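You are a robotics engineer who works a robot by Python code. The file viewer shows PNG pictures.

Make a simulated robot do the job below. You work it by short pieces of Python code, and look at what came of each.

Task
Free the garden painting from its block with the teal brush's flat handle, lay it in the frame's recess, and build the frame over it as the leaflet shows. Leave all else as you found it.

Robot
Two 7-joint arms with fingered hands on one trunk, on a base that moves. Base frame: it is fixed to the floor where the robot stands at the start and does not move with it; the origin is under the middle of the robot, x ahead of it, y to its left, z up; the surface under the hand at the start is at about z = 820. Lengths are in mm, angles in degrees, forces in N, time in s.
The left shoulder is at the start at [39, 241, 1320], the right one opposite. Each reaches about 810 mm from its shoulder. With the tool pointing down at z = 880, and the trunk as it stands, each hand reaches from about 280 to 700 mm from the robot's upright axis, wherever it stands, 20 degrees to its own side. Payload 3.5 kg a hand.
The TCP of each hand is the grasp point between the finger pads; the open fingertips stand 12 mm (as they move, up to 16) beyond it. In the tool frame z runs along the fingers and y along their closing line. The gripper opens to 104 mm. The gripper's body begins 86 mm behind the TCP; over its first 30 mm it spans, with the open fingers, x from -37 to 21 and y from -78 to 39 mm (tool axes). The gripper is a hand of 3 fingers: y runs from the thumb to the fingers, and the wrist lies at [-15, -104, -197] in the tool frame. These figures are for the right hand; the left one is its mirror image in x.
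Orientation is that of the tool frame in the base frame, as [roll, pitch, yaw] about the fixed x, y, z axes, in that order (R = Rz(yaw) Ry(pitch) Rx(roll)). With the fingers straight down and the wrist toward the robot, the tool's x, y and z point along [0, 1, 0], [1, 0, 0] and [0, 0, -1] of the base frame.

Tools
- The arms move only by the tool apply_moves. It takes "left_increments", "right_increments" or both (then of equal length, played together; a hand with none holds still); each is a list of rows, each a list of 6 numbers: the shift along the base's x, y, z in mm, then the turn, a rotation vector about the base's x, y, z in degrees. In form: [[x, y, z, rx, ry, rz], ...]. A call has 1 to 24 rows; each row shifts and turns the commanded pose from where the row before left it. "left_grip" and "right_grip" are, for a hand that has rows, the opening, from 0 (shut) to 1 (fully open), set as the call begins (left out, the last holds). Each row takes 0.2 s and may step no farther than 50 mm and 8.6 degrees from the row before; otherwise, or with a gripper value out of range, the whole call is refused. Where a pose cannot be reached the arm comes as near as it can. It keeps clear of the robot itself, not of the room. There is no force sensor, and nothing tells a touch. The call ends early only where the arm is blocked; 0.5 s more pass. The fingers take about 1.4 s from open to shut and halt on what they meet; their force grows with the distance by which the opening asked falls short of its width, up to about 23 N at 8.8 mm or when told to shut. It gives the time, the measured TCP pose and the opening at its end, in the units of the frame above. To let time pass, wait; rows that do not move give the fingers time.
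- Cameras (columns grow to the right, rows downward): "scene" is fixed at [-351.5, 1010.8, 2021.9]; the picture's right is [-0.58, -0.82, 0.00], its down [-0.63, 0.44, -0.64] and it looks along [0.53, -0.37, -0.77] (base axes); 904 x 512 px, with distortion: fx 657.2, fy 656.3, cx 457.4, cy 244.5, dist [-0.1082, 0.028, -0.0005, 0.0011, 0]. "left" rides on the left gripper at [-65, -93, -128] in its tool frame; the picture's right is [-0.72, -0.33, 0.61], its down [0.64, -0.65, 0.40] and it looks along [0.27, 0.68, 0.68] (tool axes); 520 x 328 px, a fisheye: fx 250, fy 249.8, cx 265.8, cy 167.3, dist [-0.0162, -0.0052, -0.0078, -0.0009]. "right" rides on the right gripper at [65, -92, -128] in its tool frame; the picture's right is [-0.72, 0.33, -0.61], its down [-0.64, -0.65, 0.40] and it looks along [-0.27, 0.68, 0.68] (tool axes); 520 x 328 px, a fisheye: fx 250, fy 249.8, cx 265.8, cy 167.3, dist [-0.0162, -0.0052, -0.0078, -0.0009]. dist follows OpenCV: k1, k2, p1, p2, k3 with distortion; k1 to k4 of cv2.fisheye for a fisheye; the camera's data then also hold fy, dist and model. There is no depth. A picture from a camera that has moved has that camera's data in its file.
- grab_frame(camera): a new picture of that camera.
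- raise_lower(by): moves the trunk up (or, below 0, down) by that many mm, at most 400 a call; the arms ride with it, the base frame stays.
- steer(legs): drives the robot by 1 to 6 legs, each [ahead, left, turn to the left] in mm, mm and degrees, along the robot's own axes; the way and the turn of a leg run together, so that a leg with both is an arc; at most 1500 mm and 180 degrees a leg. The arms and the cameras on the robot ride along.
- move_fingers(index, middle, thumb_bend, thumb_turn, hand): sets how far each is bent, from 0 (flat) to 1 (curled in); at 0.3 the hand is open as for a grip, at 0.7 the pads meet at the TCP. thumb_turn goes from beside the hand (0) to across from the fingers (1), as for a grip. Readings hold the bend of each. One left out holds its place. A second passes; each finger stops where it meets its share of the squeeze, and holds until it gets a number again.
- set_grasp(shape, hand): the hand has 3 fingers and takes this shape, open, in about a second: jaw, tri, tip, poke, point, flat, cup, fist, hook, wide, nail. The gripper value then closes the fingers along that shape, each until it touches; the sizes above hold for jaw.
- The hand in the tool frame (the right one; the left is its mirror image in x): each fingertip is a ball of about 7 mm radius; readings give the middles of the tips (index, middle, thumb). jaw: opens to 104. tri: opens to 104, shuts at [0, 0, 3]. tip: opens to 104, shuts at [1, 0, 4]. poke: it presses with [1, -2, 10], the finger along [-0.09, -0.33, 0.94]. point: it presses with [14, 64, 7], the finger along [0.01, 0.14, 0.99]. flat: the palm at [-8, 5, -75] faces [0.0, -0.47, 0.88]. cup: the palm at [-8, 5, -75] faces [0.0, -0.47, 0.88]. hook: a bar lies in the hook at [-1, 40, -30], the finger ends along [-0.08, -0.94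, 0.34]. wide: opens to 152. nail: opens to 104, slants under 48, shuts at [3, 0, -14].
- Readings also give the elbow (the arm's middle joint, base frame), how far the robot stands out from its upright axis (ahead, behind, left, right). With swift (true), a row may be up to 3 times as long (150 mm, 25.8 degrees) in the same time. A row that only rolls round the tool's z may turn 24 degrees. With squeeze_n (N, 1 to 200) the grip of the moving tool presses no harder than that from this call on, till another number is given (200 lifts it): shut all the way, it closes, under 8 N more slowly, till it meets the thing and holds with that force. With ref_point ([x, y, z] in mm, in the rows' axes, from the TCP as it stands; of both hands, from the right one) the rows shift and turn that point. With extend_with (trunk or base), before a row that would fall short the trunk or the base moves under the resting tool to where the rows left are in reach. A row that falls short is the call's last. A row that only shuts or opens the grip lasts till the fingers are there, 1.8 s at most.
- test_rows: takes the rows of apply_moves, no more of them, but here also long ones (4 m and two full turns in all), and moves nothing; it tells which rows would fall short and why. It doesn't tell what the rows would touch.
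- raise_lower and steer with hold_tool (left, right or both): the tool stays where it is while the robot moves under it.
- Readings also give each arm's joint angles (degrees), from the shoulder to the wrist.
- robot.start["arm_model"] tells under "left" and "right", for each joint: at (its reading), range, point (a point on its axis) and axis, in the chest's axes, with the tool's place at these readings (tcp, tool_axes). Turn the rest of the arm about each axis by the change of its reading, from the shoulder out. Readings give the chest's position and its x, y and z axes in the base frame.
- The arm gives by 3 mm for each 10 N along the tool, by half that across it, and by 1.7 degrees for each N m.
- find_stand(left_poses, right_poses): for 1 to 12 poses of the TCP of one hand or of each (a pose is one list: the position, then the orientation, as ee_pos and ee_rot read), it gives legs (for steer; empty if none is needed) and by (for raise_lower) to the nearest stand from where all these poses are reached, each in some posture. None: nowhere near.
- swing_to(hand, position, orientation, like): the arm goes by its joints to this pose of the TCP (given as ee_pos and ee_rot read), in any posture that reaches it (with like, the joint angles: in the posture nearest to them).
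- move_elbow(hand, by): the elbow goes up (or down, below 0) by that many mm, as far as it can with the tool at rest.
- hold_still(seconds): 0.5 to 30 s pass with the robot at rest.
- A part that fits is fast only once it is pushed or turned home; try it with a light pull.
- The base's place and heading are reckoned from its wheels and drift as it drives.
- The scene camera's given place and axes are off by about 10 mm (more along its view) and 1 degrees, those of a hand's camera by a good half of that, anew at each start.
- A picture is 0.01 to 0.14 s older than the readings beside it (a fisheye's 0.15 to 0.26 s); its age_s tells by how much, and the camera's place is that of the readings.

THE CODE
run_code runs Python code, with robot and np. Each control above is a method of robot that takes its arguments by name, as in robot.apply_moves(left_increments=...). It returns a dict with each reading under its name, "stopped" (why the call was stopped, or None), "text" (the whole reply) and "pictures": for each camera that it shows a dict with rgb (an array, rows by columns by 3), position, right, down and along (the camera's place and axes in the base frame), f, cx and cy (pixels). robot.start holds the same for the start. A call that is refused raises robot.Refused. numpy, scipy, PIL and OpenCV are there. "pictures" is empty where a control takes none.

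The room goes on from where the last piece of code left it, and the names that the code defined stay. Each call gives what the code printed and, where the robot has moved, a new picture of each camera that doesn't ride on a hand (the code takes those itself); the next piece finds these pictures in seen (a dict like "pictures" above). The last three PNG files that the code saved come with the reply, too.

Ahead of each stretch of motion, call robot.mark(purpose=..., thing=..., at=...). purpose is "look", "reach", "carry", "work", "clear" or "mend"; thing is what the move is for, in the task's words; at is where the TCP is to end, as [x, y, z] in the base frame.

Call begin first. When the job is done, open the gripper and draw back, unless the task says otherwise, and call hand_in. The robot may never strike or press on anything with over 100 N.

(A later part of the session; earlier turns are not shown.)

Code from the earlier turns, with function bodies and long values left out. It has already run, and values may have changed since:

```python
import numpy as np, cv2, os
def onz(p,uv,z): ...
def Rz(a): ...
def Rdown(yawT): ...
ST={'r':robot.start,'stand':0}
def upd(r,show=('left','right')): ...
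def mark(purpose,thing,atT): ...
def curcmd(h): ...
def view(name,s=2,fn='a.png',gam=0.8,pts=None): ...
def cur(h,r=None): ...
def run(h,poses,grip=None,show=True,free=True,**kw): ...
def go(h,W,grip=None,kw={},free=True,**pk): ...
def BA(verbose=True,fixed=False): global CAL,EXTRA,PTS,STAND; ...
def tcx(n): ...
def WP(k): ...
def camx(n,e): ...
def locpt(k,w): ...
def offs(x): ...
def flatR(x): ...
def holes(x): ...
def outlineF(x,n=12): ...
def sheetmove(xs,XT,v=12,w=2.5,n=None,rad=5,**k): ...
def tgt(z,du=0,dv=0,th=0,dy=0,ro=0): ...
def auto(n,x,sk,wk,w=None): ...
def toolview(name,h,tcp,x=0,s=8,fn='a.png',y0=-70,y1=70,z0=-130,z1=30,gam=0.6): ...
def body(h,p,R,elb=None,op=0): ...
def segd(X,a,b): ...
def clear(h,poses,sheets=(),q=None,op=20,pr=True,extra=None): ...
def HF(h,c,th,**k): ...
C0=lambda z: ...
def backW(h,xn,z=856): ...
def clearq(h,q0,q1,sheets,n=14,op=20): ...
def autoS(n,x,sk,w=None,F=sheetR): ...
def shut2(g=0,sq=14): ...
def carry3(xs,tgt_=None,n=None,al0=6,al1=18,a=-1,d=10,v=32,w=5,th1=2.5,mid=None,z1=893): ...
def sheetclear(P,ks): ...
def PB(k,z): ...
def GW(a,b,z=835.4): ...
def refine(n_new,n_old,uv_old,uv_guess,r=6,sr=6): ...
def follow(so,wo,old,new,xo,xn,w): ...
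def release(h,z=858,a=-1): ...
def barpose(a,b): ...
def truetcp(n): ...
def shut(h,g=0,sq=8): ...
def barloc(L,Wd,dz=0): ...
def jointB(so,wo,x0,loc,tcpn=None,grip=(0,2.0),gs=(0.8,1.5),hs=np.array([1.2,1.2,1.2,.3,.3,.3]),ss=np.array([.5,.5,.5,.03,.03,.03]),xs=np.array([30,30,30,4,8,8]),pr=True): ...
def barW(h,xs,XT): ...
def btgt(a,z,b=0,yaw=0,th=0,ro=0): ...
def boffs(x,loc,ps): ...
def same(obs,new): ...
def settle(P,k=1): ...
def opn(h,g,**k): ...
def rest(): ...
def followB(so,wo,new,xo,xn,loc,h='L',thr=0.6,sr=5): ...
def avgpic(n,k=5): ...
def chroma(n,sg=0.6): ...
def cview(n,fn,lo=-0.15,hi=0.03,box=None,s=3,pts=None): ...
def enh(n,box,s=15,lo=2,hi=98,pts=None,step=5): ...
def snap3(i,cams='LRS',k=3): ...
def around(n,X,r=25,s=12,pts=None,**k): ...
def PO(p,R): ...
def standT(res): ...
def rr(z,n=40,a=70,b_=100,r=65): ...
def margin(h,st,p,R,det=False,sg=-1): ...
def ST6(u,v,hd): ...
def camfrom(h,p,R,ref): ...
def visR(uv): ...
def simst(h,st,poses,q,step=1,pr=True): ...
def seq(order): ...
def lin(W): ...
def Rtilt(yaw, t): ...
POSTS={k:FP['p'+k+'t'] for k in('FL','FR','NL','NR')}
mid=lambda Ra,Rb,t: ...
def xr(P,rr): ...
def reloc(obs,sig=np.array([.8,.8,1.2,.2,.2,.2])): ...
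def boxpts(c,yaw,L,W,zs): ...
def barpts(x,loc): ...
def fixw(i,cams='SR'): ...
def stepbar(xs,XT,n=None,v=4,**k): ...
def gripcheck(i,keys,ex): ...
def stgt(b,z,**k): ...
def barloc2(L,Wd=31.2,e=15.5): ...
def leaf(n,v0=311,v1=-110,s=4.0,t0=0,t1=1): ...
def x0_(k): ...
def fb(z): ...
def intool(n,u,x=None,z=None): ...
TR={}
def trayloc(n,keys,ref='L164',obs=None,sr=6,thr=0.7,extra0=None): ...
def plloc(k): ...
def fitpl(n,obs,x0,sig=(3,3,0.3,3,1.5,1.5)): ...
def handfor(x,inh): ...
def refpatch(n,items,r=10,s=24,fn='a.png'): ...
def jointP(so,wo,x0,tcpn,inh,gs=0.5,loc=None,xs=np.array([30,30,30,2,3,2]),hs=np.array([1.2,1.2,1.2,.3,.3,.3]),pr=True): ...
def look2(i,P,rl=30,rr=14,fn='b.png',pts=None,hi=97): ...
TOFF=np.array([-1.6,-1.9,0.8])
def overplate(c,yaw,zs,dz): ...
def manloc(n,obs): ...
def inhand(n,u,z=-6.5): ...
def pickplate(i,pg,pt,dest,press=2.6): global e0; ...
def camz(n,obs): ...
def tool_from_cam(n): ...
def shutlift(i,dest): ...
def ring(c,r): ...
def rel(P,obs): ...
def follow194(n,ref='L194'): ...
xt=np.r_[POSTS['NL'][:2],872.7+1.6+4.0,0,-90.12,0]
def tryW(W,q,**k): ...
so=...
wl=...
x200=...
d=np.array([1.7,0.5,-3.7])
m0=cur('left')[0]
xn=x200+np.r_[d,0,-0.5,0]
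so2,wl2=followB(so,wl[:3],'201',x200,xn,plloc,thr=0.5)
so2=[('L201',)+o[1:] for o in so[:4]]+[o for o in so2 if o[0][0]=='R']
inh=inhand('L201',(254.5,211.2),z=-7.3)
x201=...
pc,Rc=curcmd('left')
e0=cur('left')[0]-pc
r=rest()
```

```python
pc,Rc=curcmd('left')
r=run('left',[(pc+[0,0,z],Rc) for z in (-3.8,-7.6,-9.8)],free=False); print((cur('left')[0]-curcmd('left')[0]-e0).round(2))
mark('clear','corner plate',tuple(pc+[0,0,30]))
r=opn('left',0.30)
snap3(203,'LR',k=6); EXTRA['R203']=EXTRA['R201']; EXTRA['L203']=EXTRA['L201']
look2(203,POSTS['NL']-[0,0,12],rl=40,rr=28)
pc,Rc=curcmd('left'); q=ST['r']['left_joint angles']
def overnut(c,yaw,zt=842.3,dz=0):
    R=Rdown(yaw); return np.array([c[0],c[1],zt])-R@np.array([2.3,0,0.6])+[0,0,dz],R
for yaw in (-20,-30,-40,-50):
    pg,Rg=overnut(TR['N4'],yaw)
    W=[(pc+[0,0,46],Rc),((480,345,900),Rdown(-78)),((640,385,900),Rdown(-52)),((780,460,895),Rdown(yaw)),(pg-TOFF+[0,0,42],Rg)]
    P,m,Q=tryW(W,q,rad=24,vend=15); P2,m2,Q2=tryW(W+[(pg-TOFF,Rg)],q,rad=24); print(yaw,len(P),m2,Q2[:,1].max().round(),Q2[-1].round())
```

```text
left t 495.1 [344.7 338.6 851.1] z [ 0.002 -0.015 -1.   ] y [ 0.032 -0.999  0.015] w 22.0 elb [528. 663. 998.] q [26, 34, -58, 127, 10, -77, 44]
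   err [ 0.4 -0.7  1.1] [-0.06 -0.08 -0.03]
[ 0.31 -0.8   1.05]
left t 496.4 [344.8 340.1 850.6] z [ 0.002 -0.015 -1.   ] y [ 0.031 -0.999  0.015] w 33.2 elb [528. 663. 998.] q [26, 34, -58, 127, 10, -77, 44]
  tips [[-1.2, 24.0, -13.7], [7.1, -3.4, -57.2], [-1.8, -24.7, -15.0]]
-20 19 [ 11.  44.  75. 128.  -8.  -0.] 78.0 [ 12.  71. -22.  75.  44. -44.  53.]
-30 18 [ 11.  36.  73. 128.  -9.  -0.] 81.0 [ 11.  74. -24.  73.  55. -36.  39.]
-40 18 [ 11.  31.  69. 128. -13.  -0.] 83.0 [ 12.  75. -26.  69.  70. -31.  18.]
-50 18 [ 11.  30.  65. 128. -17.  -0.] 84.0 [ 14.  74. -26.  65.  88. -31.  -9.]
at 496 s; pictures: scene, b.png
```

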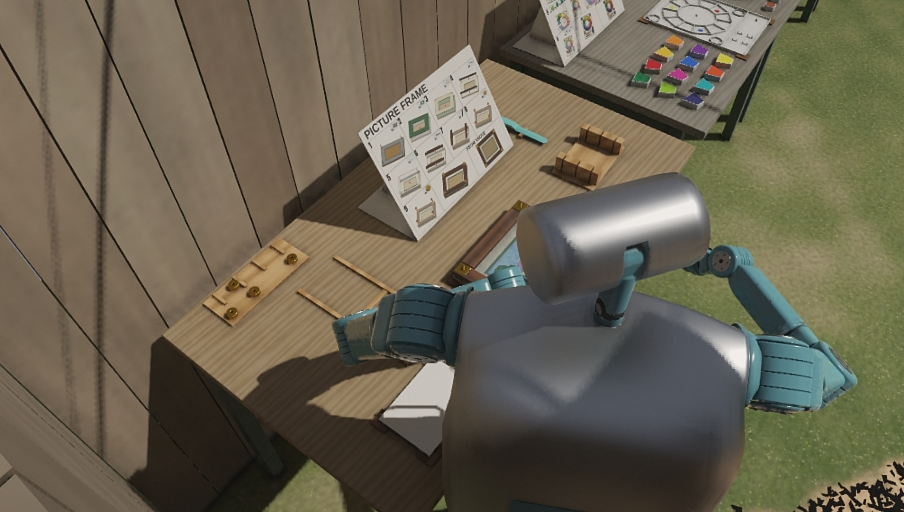

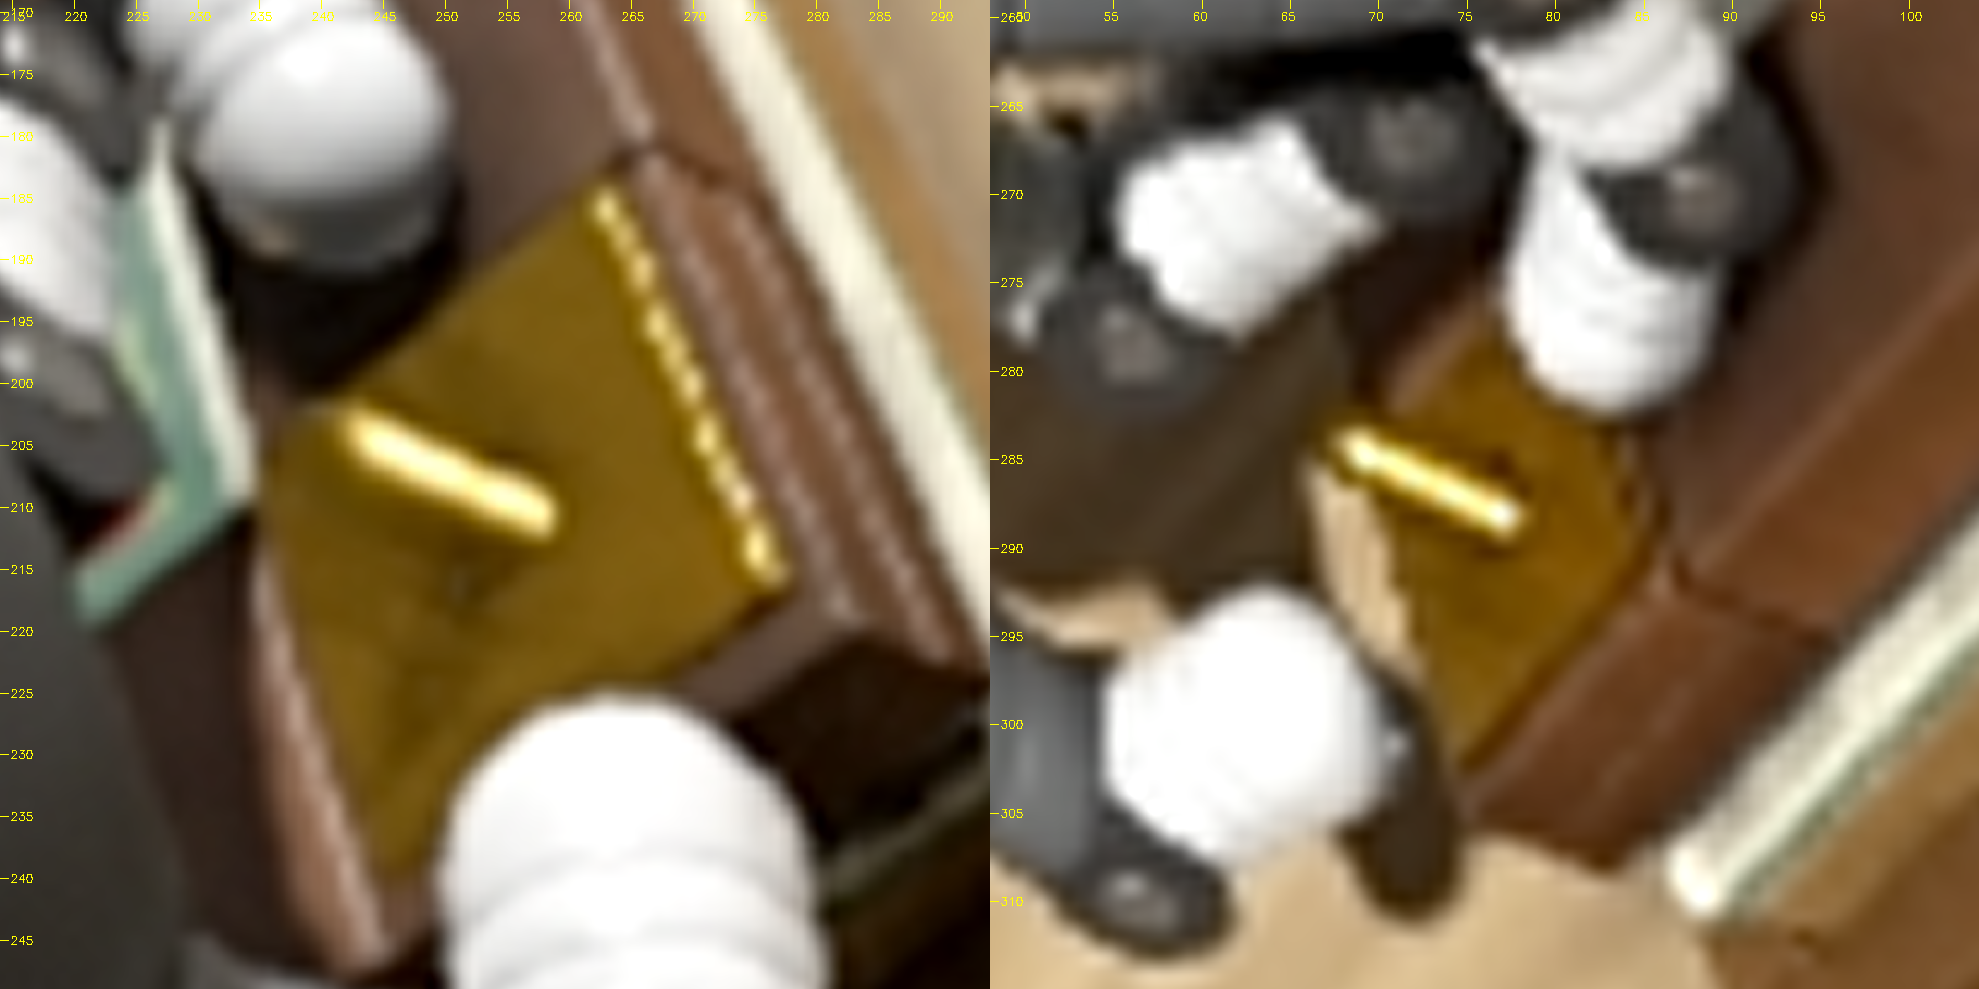

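```python
pg,Rg=overnut(TR['N4'],-38)
W=[(pc+[0,0,46],Rc),((480,345,900),Rdown(-78)),((640,385,900),Rdown(-50)),((780,455,893),Rdown(-36)),(pg-TOFF+[0,0,38],Rg)]
P,m,Q=tryW(W,q,rad=24,vend=18); print(len(P),m,Q[:,1].max())
mark('reach','nut',tuple(pg))
r=run('left',P,squeeze_n=200)
r=robot.set_grasp(shape='jaw',hand='left'); upd(r,('left',)); print(r['left_fingertips'])
snap3(204,'L',k=6); view('L204',s=3,fn='a.png')
EXTRA['L204']=EXTRA['L170']
K=['tFR','tNR','N4','rg1NR','rg1NL','rg2NR','rg2NL','N3']
refpatch('L204',[tuple(TR[k]) for k in K],fn='b.png')
```

```text
18 [ 11.  33.  75. 128.  -8.  -0.] 81.87050253937723
left t 500.6 [880.4 530.3 880. ] z [ 0.001  0.    -1.   ] y [ 0.788 -0.615  0.001] w 31.6 elb [ 627.  793. 1186.] q [9, 81, -25, 75, 70, -32, 26]
   err [ 0.1  0.9 -0.1] [ 0.   -0.12  0.03]
left t 501.5 [880.3 530.2 879.9] z [ 0.002  0.    -1.   ] y [ 0.788 -0.616  0.001] w 93.3 elb [ 627.  793. 1186.] q [9, 81, -25, 75, 70, -32, 26]
[[-5.7, 56.9, 2.8], [11.0, 55.8, 3.7], [-1.4, -57.3, 1.6]]
(np.float64(957.1051085684712), np.float64(498.93409055258894), np.float64(828.7)) [251.4 180.1] (np.float64(857.8919440155455), np.float64(499.9634299445355), np.float64(828.7)) [334.1 200.4] (np.float64(880.1), np.float64(529.6), np.float64(842.3)) [291.  224.7] (np.float64(910.4744376695467), np.float64(525.400077188973), np.float64(836.4)) [269.9 212.6] (np.float64(910.2563706208398), np.float64(533.2185824688747), np.float64(836.4)) [266.9 220.8] (np.float64(911.113543299948), np.float64(585.5213915258681), np.float64(836.4)) [245.2 273.9] (np.float64(911.1777797449441), np.float64(592.3711630803946), np.float64(836.4)) [242.4 280.5] out (np.float64(881.4), np.float64(649.3), np.float64(842.2)) [238. 349.]
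at 502 s; pictures: scene, a.png, b.png
```

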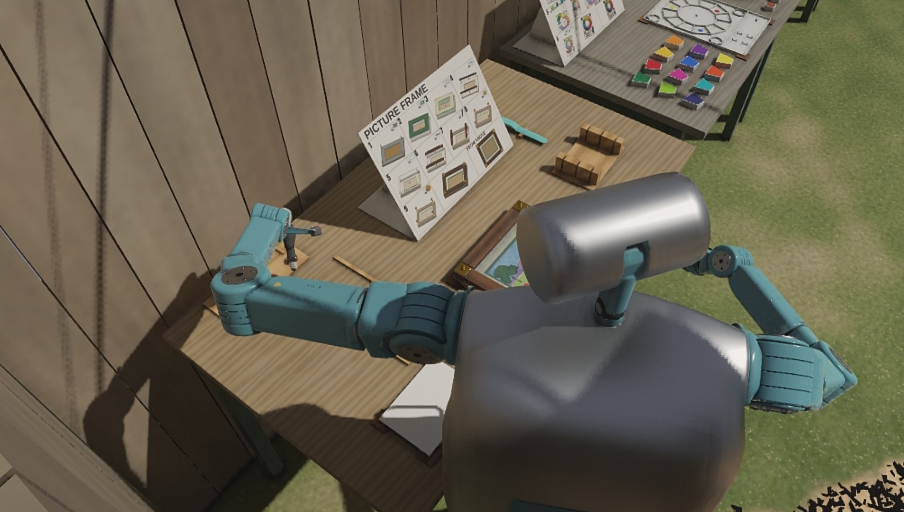

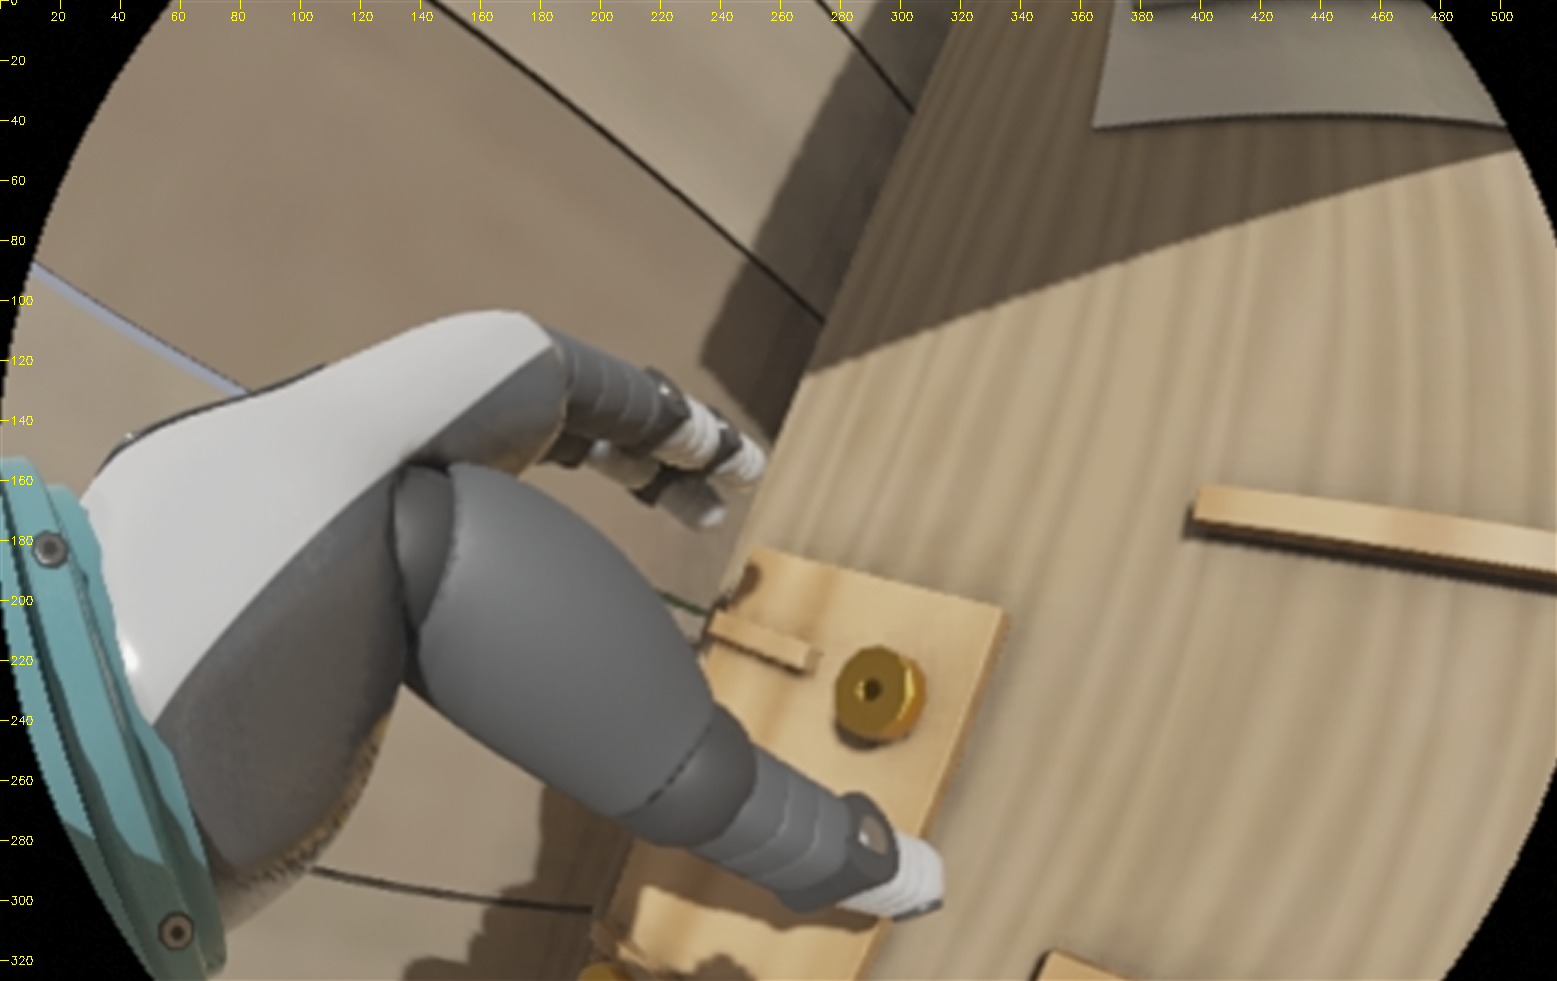

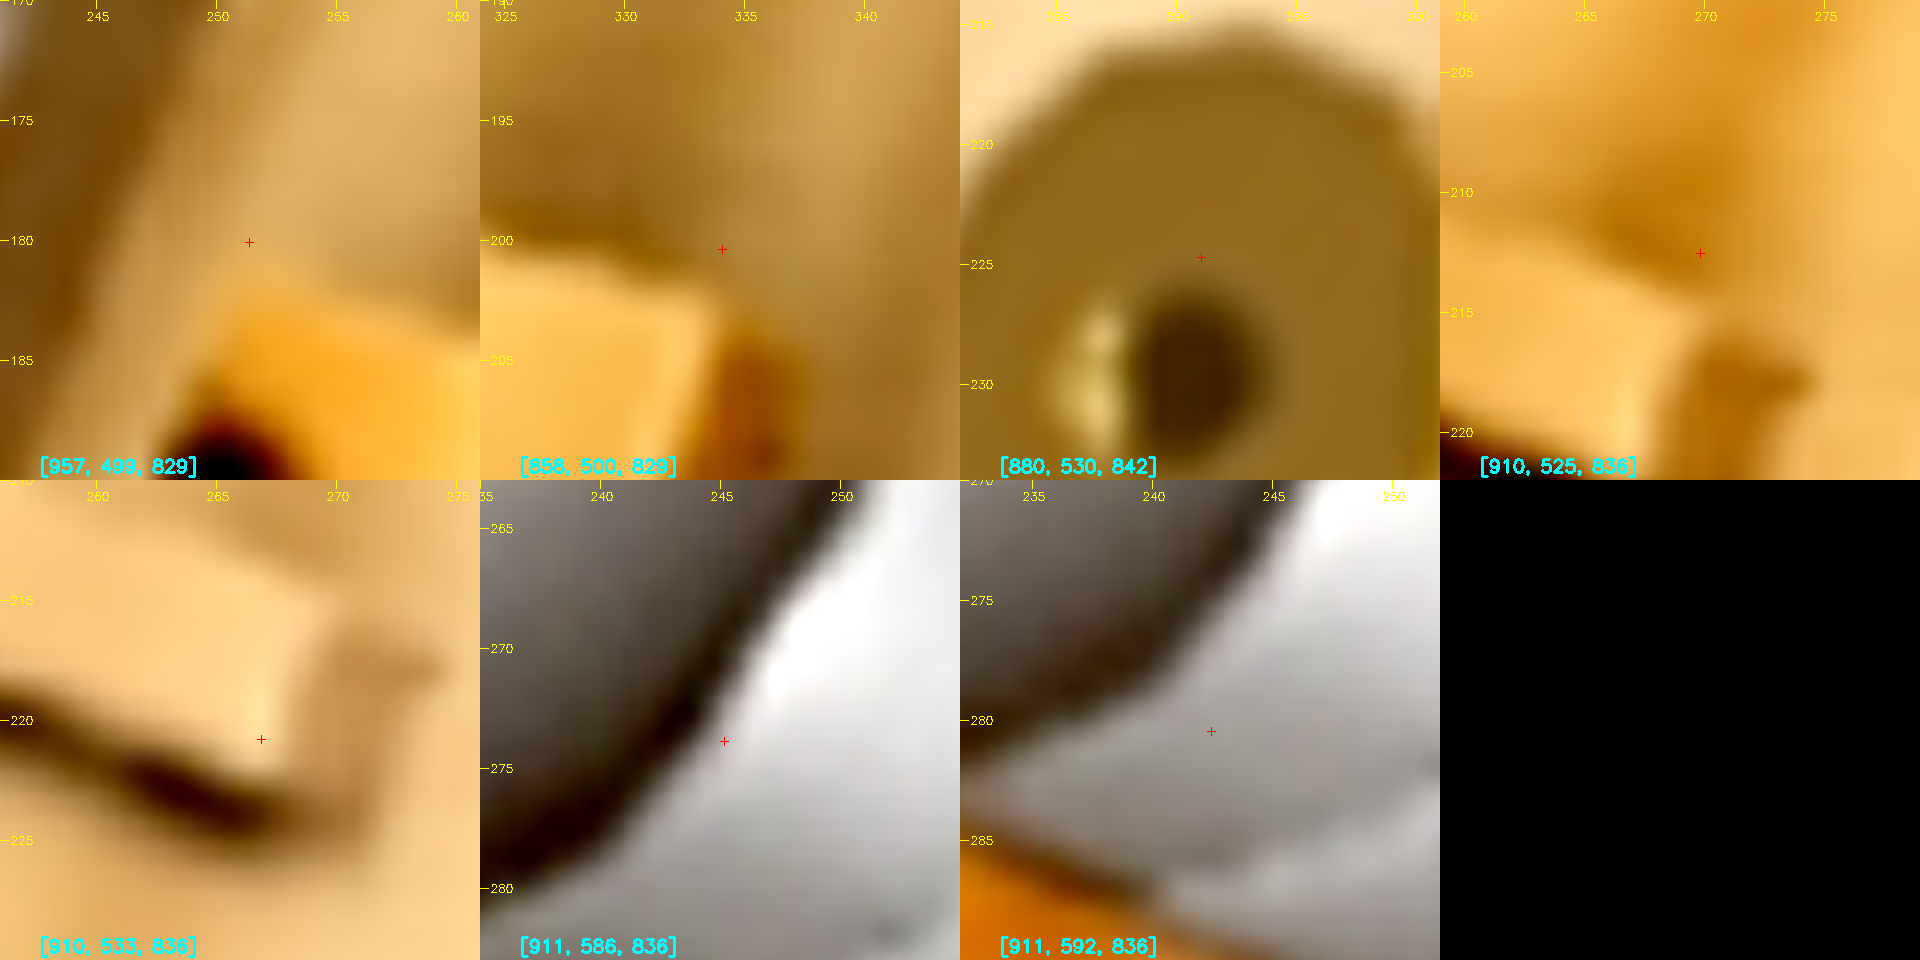

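```python
import inspect
print(TR)
print(cur('left'))
```

```text
{'tFR': array([957.10510857, 498.93409055, 828.7       ]), 'tNR': array([857.89194402, 499.96342994, 828.7       ]), 'P1': array([932.4378443 , 528.98678293, 838.        ]), 'P1FR': array([946.03660186, 515.34928819, 838.        ]), 'P1FL': array([946.08499968, 543.43376471, 838.        ]), 'P1NR': array([918.99112305, 515.53379263, 838.        ]), 'P1NL': array([918.74234663, 543.56628751, 838.        ]), 'P2': array([933.065464  , 589.30574115, 838.        ]), 'P2FR': array([946.38693249, 575.13315688, 838.        ]), 'P2FL': array([946.74528453, 602.89589737, 838.        ]), 'P2NR': array([918.43344737, 575.73965714, 838.        ]), 'P2NL': array([919.1504493 , 602.76794386, 838.        ]), 'P4': array([890.95003499, 568.9096248 , 830.3       ]), 'P4FR': array([907.3713852 , 558.69527594, 830.3       ]), 'P4NR': array([880.89320549, 552.15995479, 830.3       ]), 'P4NL': array([873.85400166, 578.86266924, 830.3       ]), 'P4FL': array([900.79301831, 585.41778719, 830.3       ]), 'N4': array([880.1, 529.6, 842.3]), 'N3': array([881.4, 649.3, 842.2]), 'P3': array([922.16523034, 707.28265322, 838.        ]), 'P3FR': array([936.10912766, 693.6225718 , 838.        ]), 'P3FL': array([934.55282309, 721.64443611, 838.        ]), 'P3NL': array([907.43275052, 719.84028241, 838.        ]), 'rg1NR': array([910.47443767, 525.40007719, 836.4       ]), 'rg1NL': array([910.25637062, 533.21858247, 836.4       ]), 'rg2NR': array([911.1135433 , 585.52139153, 836.4       ]), 'rg2NL': array([911.17777974, 592.37116308, 836.4       ]), 'rg2FR': array([952.55816098, 584.83770515, 836.4       ]), 'rg2FL': array([953.25341976, 592.96864794, 836.4       ]), 'tFL': array([959.38757709, 737.90011541, 828.7       ]), 'N1': array([933.2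, 664.4, 842.3]), 'N2': array([877.87320774, 714.38986542, 842.3       ])}
(array([880.26523077, 530.19325822, 879.93862532]), array([[ 0.61574963,  0.78793989,  0.00176639],
       [ 0.78794089, -0.61575085,  0.00019342],
       [ 0.00124006,  0.00127272, -0.99999842]]))
at 502 s; pictures: none, as the robot has not moved
```

```python
p,R=manloc('L204',{'tFR':(251.2,181.3),'tNR':(334,202.5),'rg1NR':(269.8,214.8),'rg1NL':(267,222.8)})
print(onz(tcx('L204'),(290.3,229.7),842.3))
c=TR['N4']
view('L204',3,'a.png')
im=around('L204',c,r=30,s=16,pts=np.array(list(ring(c,12))+[c,TR['rg1NR'],TR['rg1NL']]))
print(type(im))
im.save('b.png') if hasattr(im,'save') else None
```

```text
L204 extra [ 1.41 -1.66 -1.97  0.08 -0.06  0.04] res 0.36
true [877.9 528.7 880.9] cmd [880.3 529.9 880.1] off [-2.4 -1.1  0.8] rot [0.03 0.01 0.04]
[[879.81922592 531.86912983 842.3       ]]
<class 'numpy.ndarray'>
at 502 s; pictures: a.png
```

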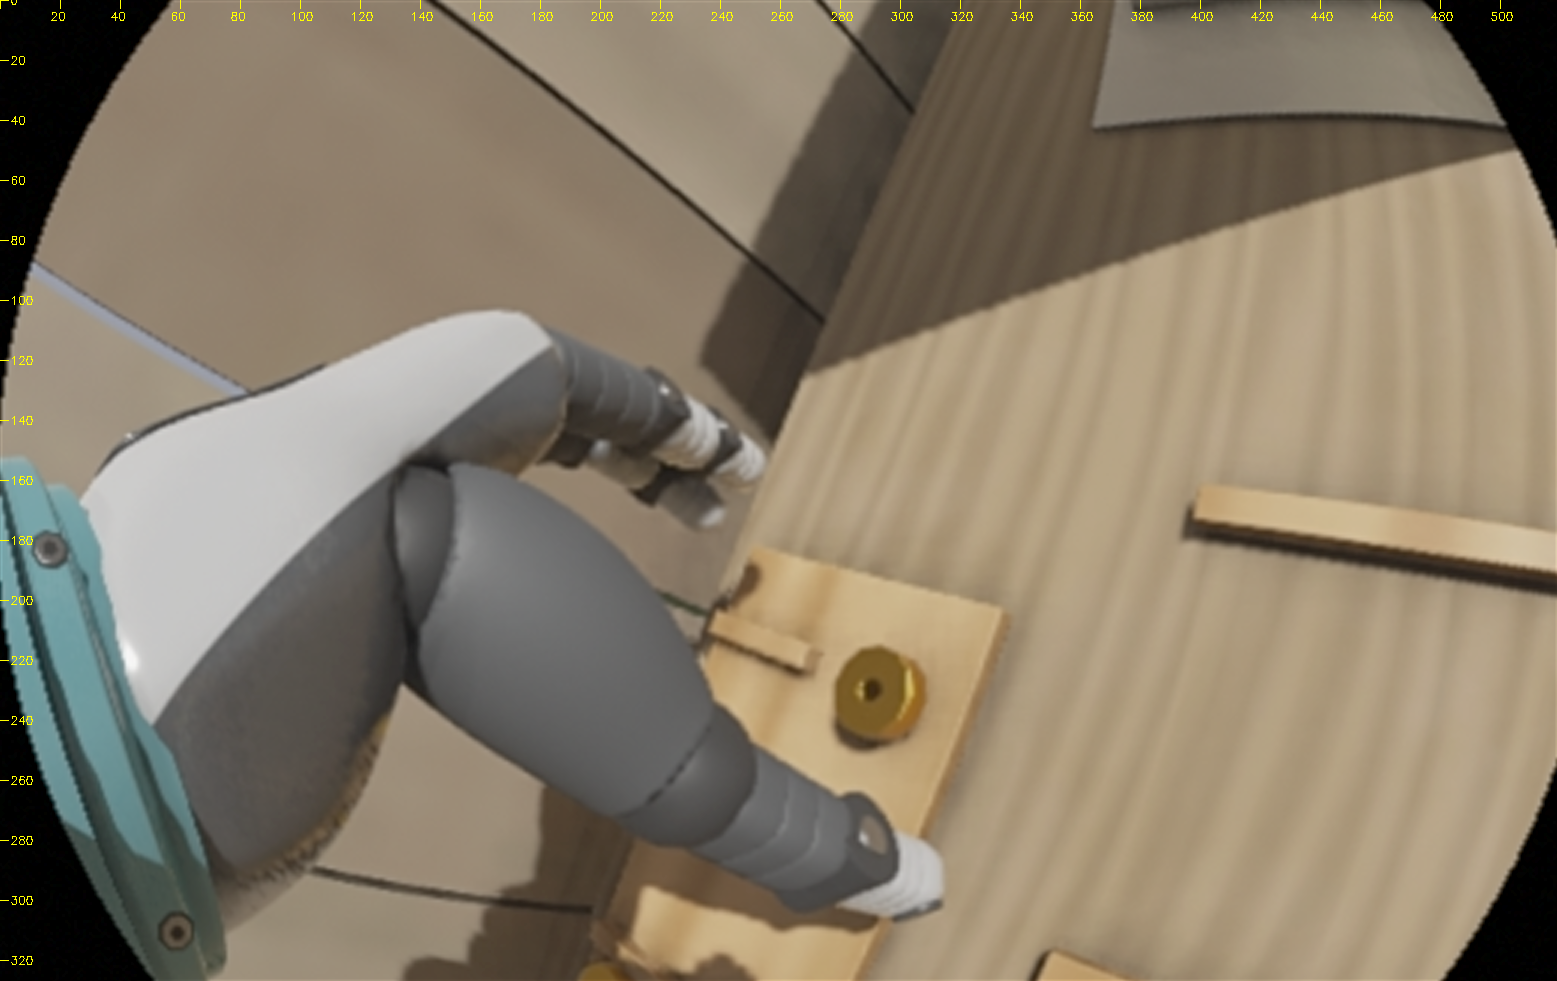

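```python
from PIL import Image
c=np.array([879.8,531.9,842.3])
im=around('L204',c,r=30,s=16,pts=np.array(list(ring(c,12))+[c,TR['rg1NR'],TR['rg1NL']]))
Image.fromarray(im).save('b.png')
import os
print([f for f in os.listdir('.') if f.endswith('.png')])
```

```text
['left0.png', 't.png', 'a.png', 'c.png', 'tmp.png', 'right0.png', 'scene0.png', 'b.png']
at 502 s; pictures: b.png
```

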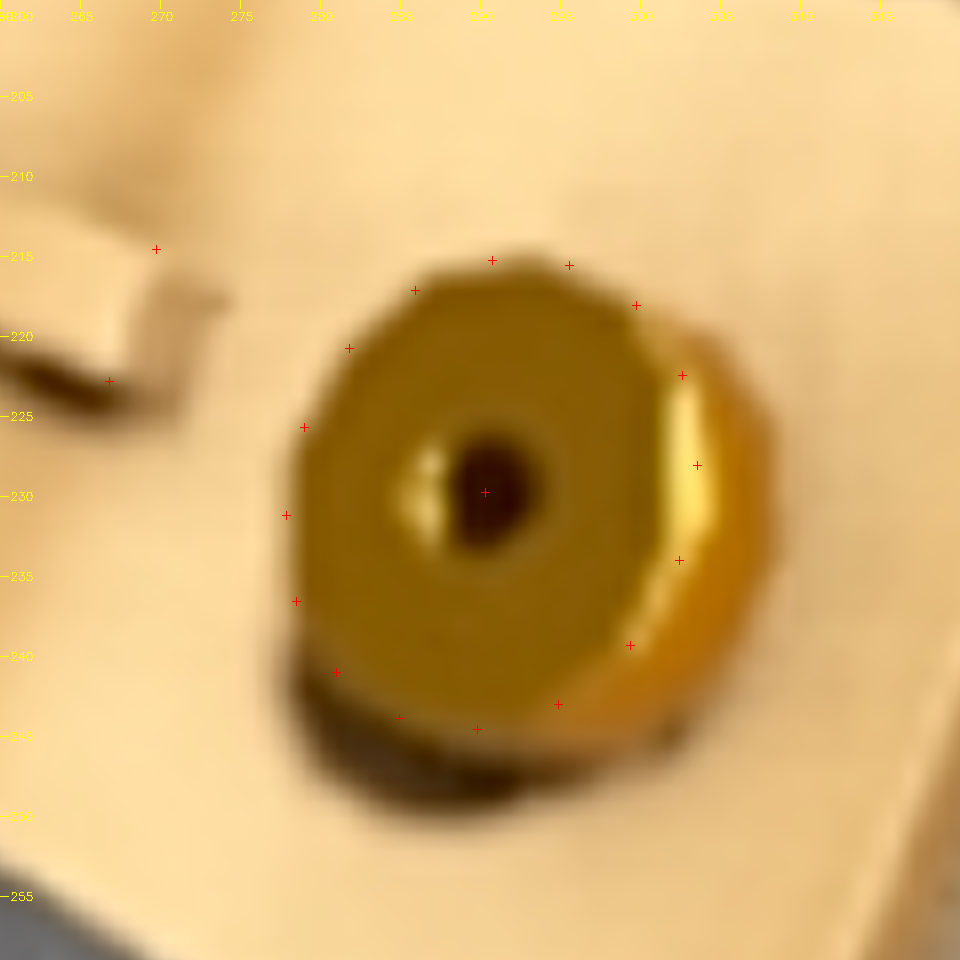

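```python
TR['N4']=np.array([879.8,532.1,842.3])
pg,Rg=overnut(TR['N4'],-43)
off=np.array([-2.4,-1.1,0.8]); pc=pg-off; print(pg,pc)
q=ST['r']['left_joints'] if 'left_joints' in ST['r'] else None
print([k for k in ST['r'].keys()])
P,m,Q=tryW([(pc+[0,0,22],Rg),(pc,Rg)],[9,81,-25,75,70,-32,26],v=8,w=3,rad=8,vend=4)
print(len(P),m,Q[-1].round())
```

```text
[878.23140377 530.41788649 842.9       ] [880.63140377 531.51788649 842.1       ]
['stopped', 'text', 'time', 'left_ee_pos', 'left_ee_rot', 'left_grip_width', 'left_shape', 'left_bend', 'left_fingertips', 'left_joint angles', 'left_elbow', 'right_ee_pos', 'right_ee_rot', 'right_grip_width', 'right_shape', 'right_bend', 'right_fingertips', 'right_joint angles', 'right_elbow', 'trunk travel left (down, up)', 'robot x, y, heading', 'stands out', 'chest position', 'chest axes', 'pictures']
7 [ 66.  30.  68. 362.  -7.  -0.] [ 12.  74. -26.  68.  76. -30.   9.]
at 502 s; pictures: none, as the robot has not moved
```

```python
mark('reach','nut',pc)
r=run('left',P,grip=0.33)
rest(); snap3(205,'L',k=4); EXTRA['L205']=EXTRA['L204']
print(r['left_fingertips'],r['left_grip_width'])
view('L205',3,'a.png')
c=TR['N4']
Image.fromarray(around('L205',c,r=45,s=11,pts=np.array(list(ring(c,12))+[c,TR['rg1NR'],TR['rg1NL'],TR['tNR'],TR['tFR']]))).save('b.png')
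```

```text
left t 503.6 [880.1 531.6 841.9] z [ 0.002  0.    -1.   ] y [ 0.731 -0.682  0.001] w 34.0 elb [ 622.  787. 1151.] q [12, 74, -26, 68, 76, -30, 10]
   err [-0.9  0.1 -0.3] [ 0.02 -0.16  0.02]
[[-6.0, 24.2, 4.5], [10.9, 23.8, 4.1], [0.5, -24.8, 2.8]] 34.0
at 504 s; pictures: scene, a.png, b.png
```

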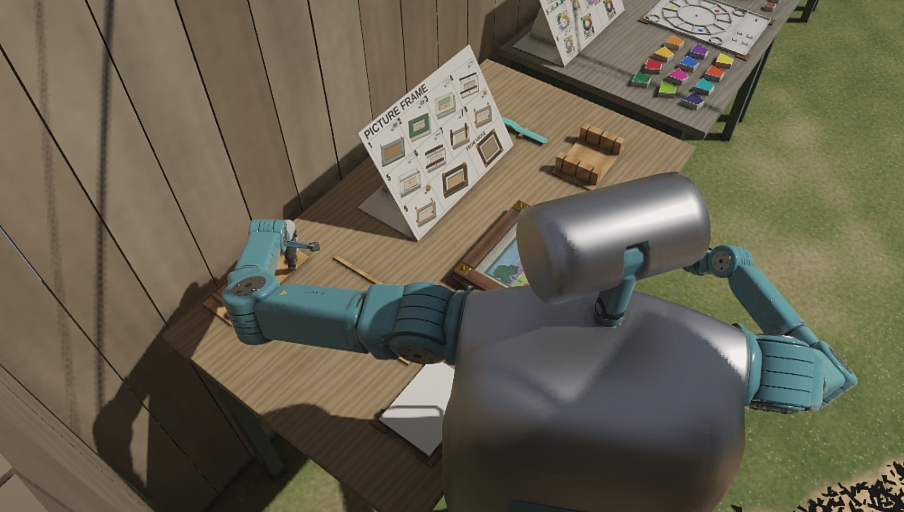

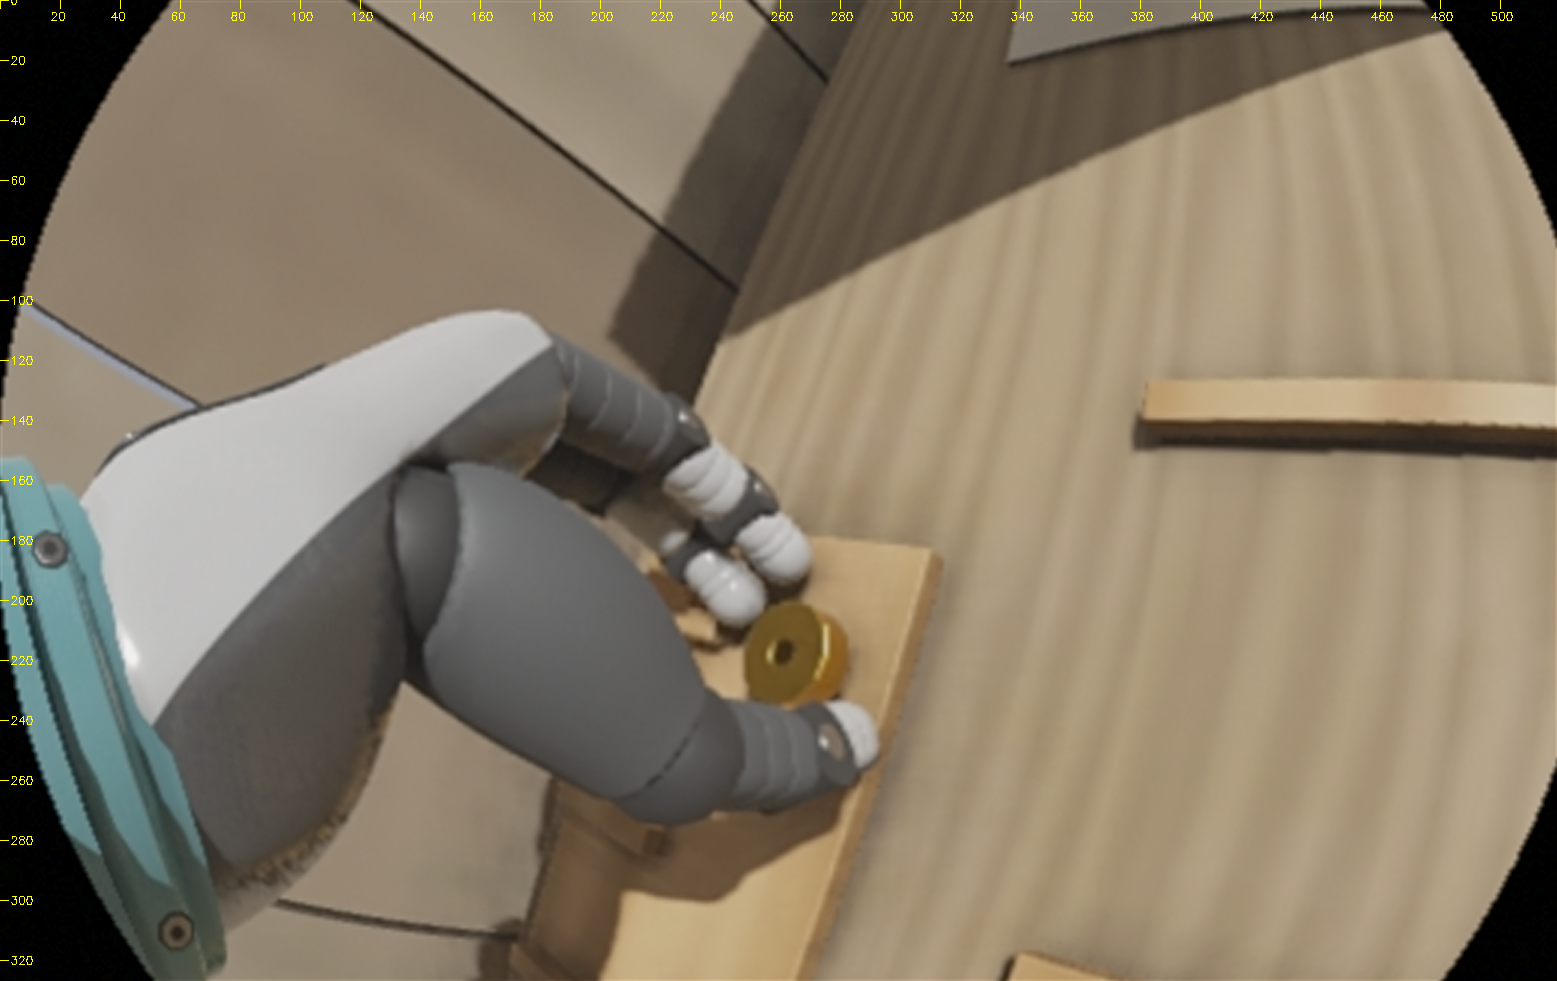

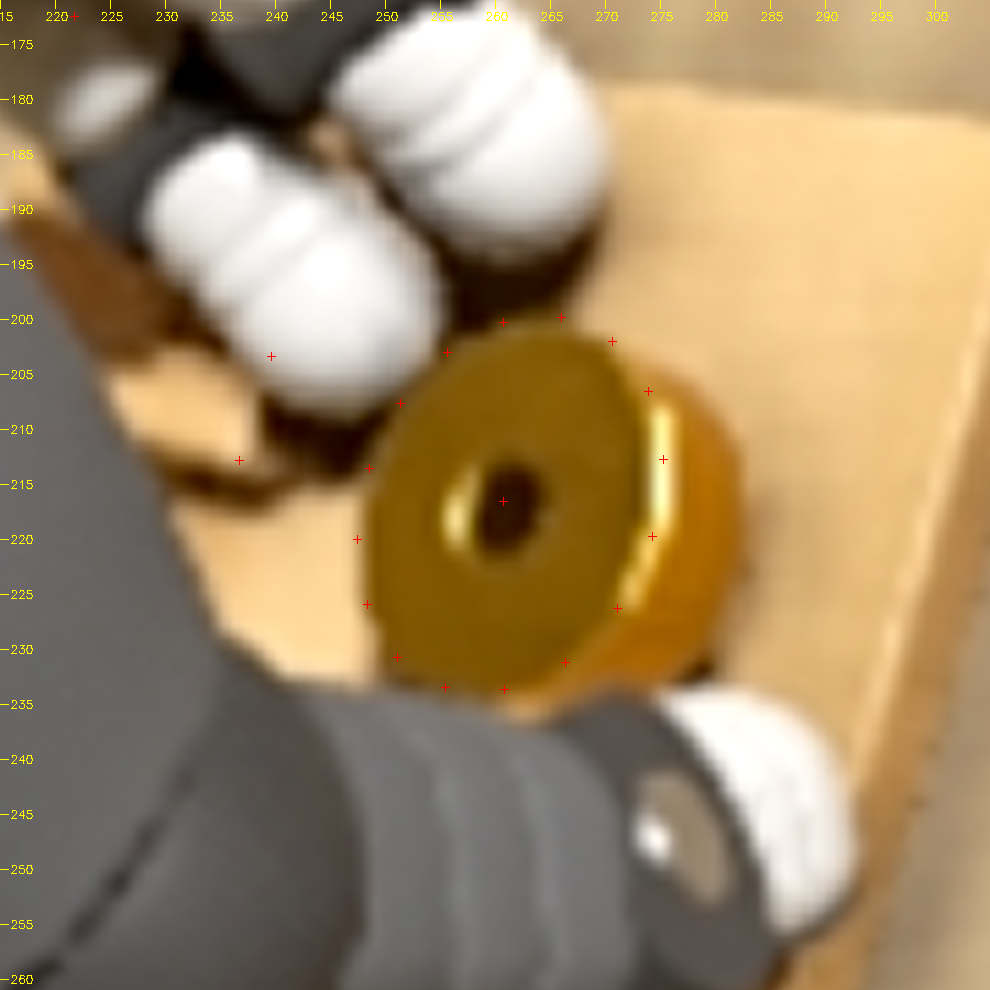

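```python
print(inhand('L205',(261,217.2),0.4))
r=shut('left',0,14)
rest(); snap3(206,'L',k=4); EXTRA['L206']=EXTRA['L205']
print(r['left_fingertips'],r['left_grip_width'])
Image.fromarray(around('L206',c,r=45,s=11,pts=np.array(list(ring(c,12))+[c,TR['rg1NR'],TR['rg1NL'],TR['tNR'],TR['tFR']]))).save('b.png')
```

```text
[ 2.67909701 -0.28364453  0.4       ]
left t 505.4 [879.8 531.9 841.7] z [ 0.002  0.002 -1.   ] y [ 0.731 -0.682  0.   ] w 19.0 elb [ 622.  787. 1151.] q [12, 74, -26, 68, 75, -30, 10]
  tips [[-5.6, 13.9, 2.9], [11.4, 16.6, 3.6], [-1.3, -17.5, 2.9]]
[[-5.6, 13.9, 2.9], [11.4, 16.6, 3.6], [-1.3, -17.5, 2.9]] 19.0
at 506 s; pictures: scene, b.png
```

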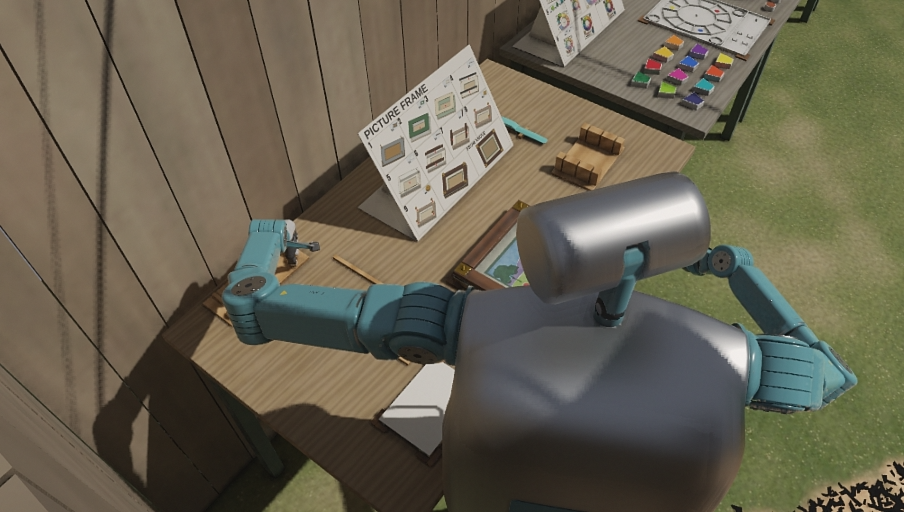

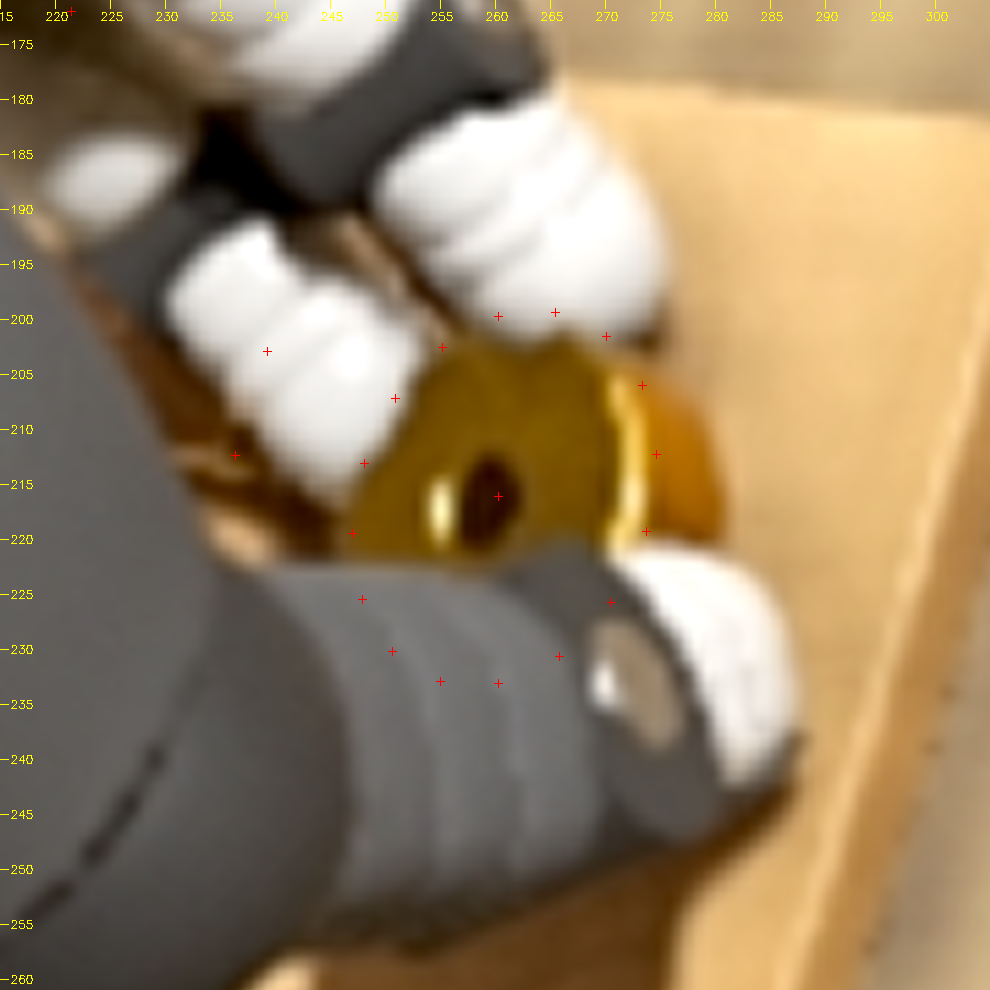

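```python
inh0=inhand('L206',(259.5,216.7),0.4); print(inh0)
q=ST['r']['left_joint angles']; print(q)
p0,R0=curcmd('left')
Rp=Rdown(-90)
def overpost(k,inh,R,gap): return np.array([POSTS[k][0],POSTS[k][1],872.7+13.5+gap])-R@inh
ph=overpost('FL',inh0,Rp,4.5)-np.array([-1,-1,0.5]); print(ph)
for y1,y2,z1 in [(-43,-65,880),(-35,-60,880),(-25,-58,885),(-45,-70,872)]:
    W=[(p0+[0,0,16],R0),((780,480,z1),Rdown(y1)),((630,390,900),Rdown(y2)),(ph+[0,0,14],Rp),(ph,Rp)]
    P,m,Q=tryW(W,q,v=34,w=6.5,rad=30,vend=7); print(y1,y2,z1,len(P),m,Q[:,1].max().round(),Q[-1].round())
```

```text
[3.67770482 1.09716874 0.4       ]
[11.7, 74.4, -25.5, 67.9, 75.4, -30.0, 9.7]
[529.07834703 340.22014571 890.6       ]
-43 -65 880 17 [ 25.  30.  71. 268. -16.  -0.] 84.0 [ 28.  57. -38. 117.  45. -59.  21.]
-35 -60 880 18 [ 25.  31.  71. 269. -21.  -0.] 83.0 [ 29.  57. -39. 117.  45. -58.  21.]
-25 -58 885 18 [ 24.  31.  71. 269. -26.  -0.] 82.0 [ 29.  58. -40. 117.  46. -58.  22.]
-45 -70 872 17 [ 25.  30.  71. 268. -14.  -0.] 83.0 [ 27.  57. -38. 117.  45. -59.  20.]
at 506 s; pictures: none, as the robot has not moved
```

```python
W=[(p0+[0,0,16],R0),((780,480,882),Rdown(-43)),((630,390,900),Rdown(-65)),(ph+[0,0,15],Rp),(ph+[0,0,1],Rp)]
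P,m,Q=tryW(W,q,v=34,w=6.5,rad=30,vend=7); print(len(P),m,Q[:,1].max())
mark('carry','nut',ph+[0,0,-18])
r=run('left',P)
rest(); snap3(207,'LR',k=6); EXTRA['L207']=EXTRA['L170']; EXTRA['R207']=EXTRA['R172']
print(r['left_fingertips'],r['left_grip_width'])
view('L207',3,'a.png')
T=np.array([*POSTS['FL'][:2],872.7]); p,R=cur('left'); nc=p+R@inh0
look2(207,T+[0,0,8],30,16,pts=np.array([T,nc,nc-[0,0,13.5]]))
```

```text
17 [ 25.  30.  71. 268. -16.  -0.] 84.42208015274373
left t 509.5 [528.4 340.  891.7] z [-0.001 -0.001 -1.   ] y [ 0.002 -1.     0.001] w 16.2 elb [ 606.  716. 1084.] q [28, 57, -39, 118, 45, -59, 22]
   err [-1.  -0.4  0.1] [-0.1   0.12  0.22]
[[-5.8, 13.1, 4.3], [11.1, 16.1, 3.9], [-0.2, -15.9, 2.7]] 16.2
at 510 s; pictures: scene, a.png, b.png
```

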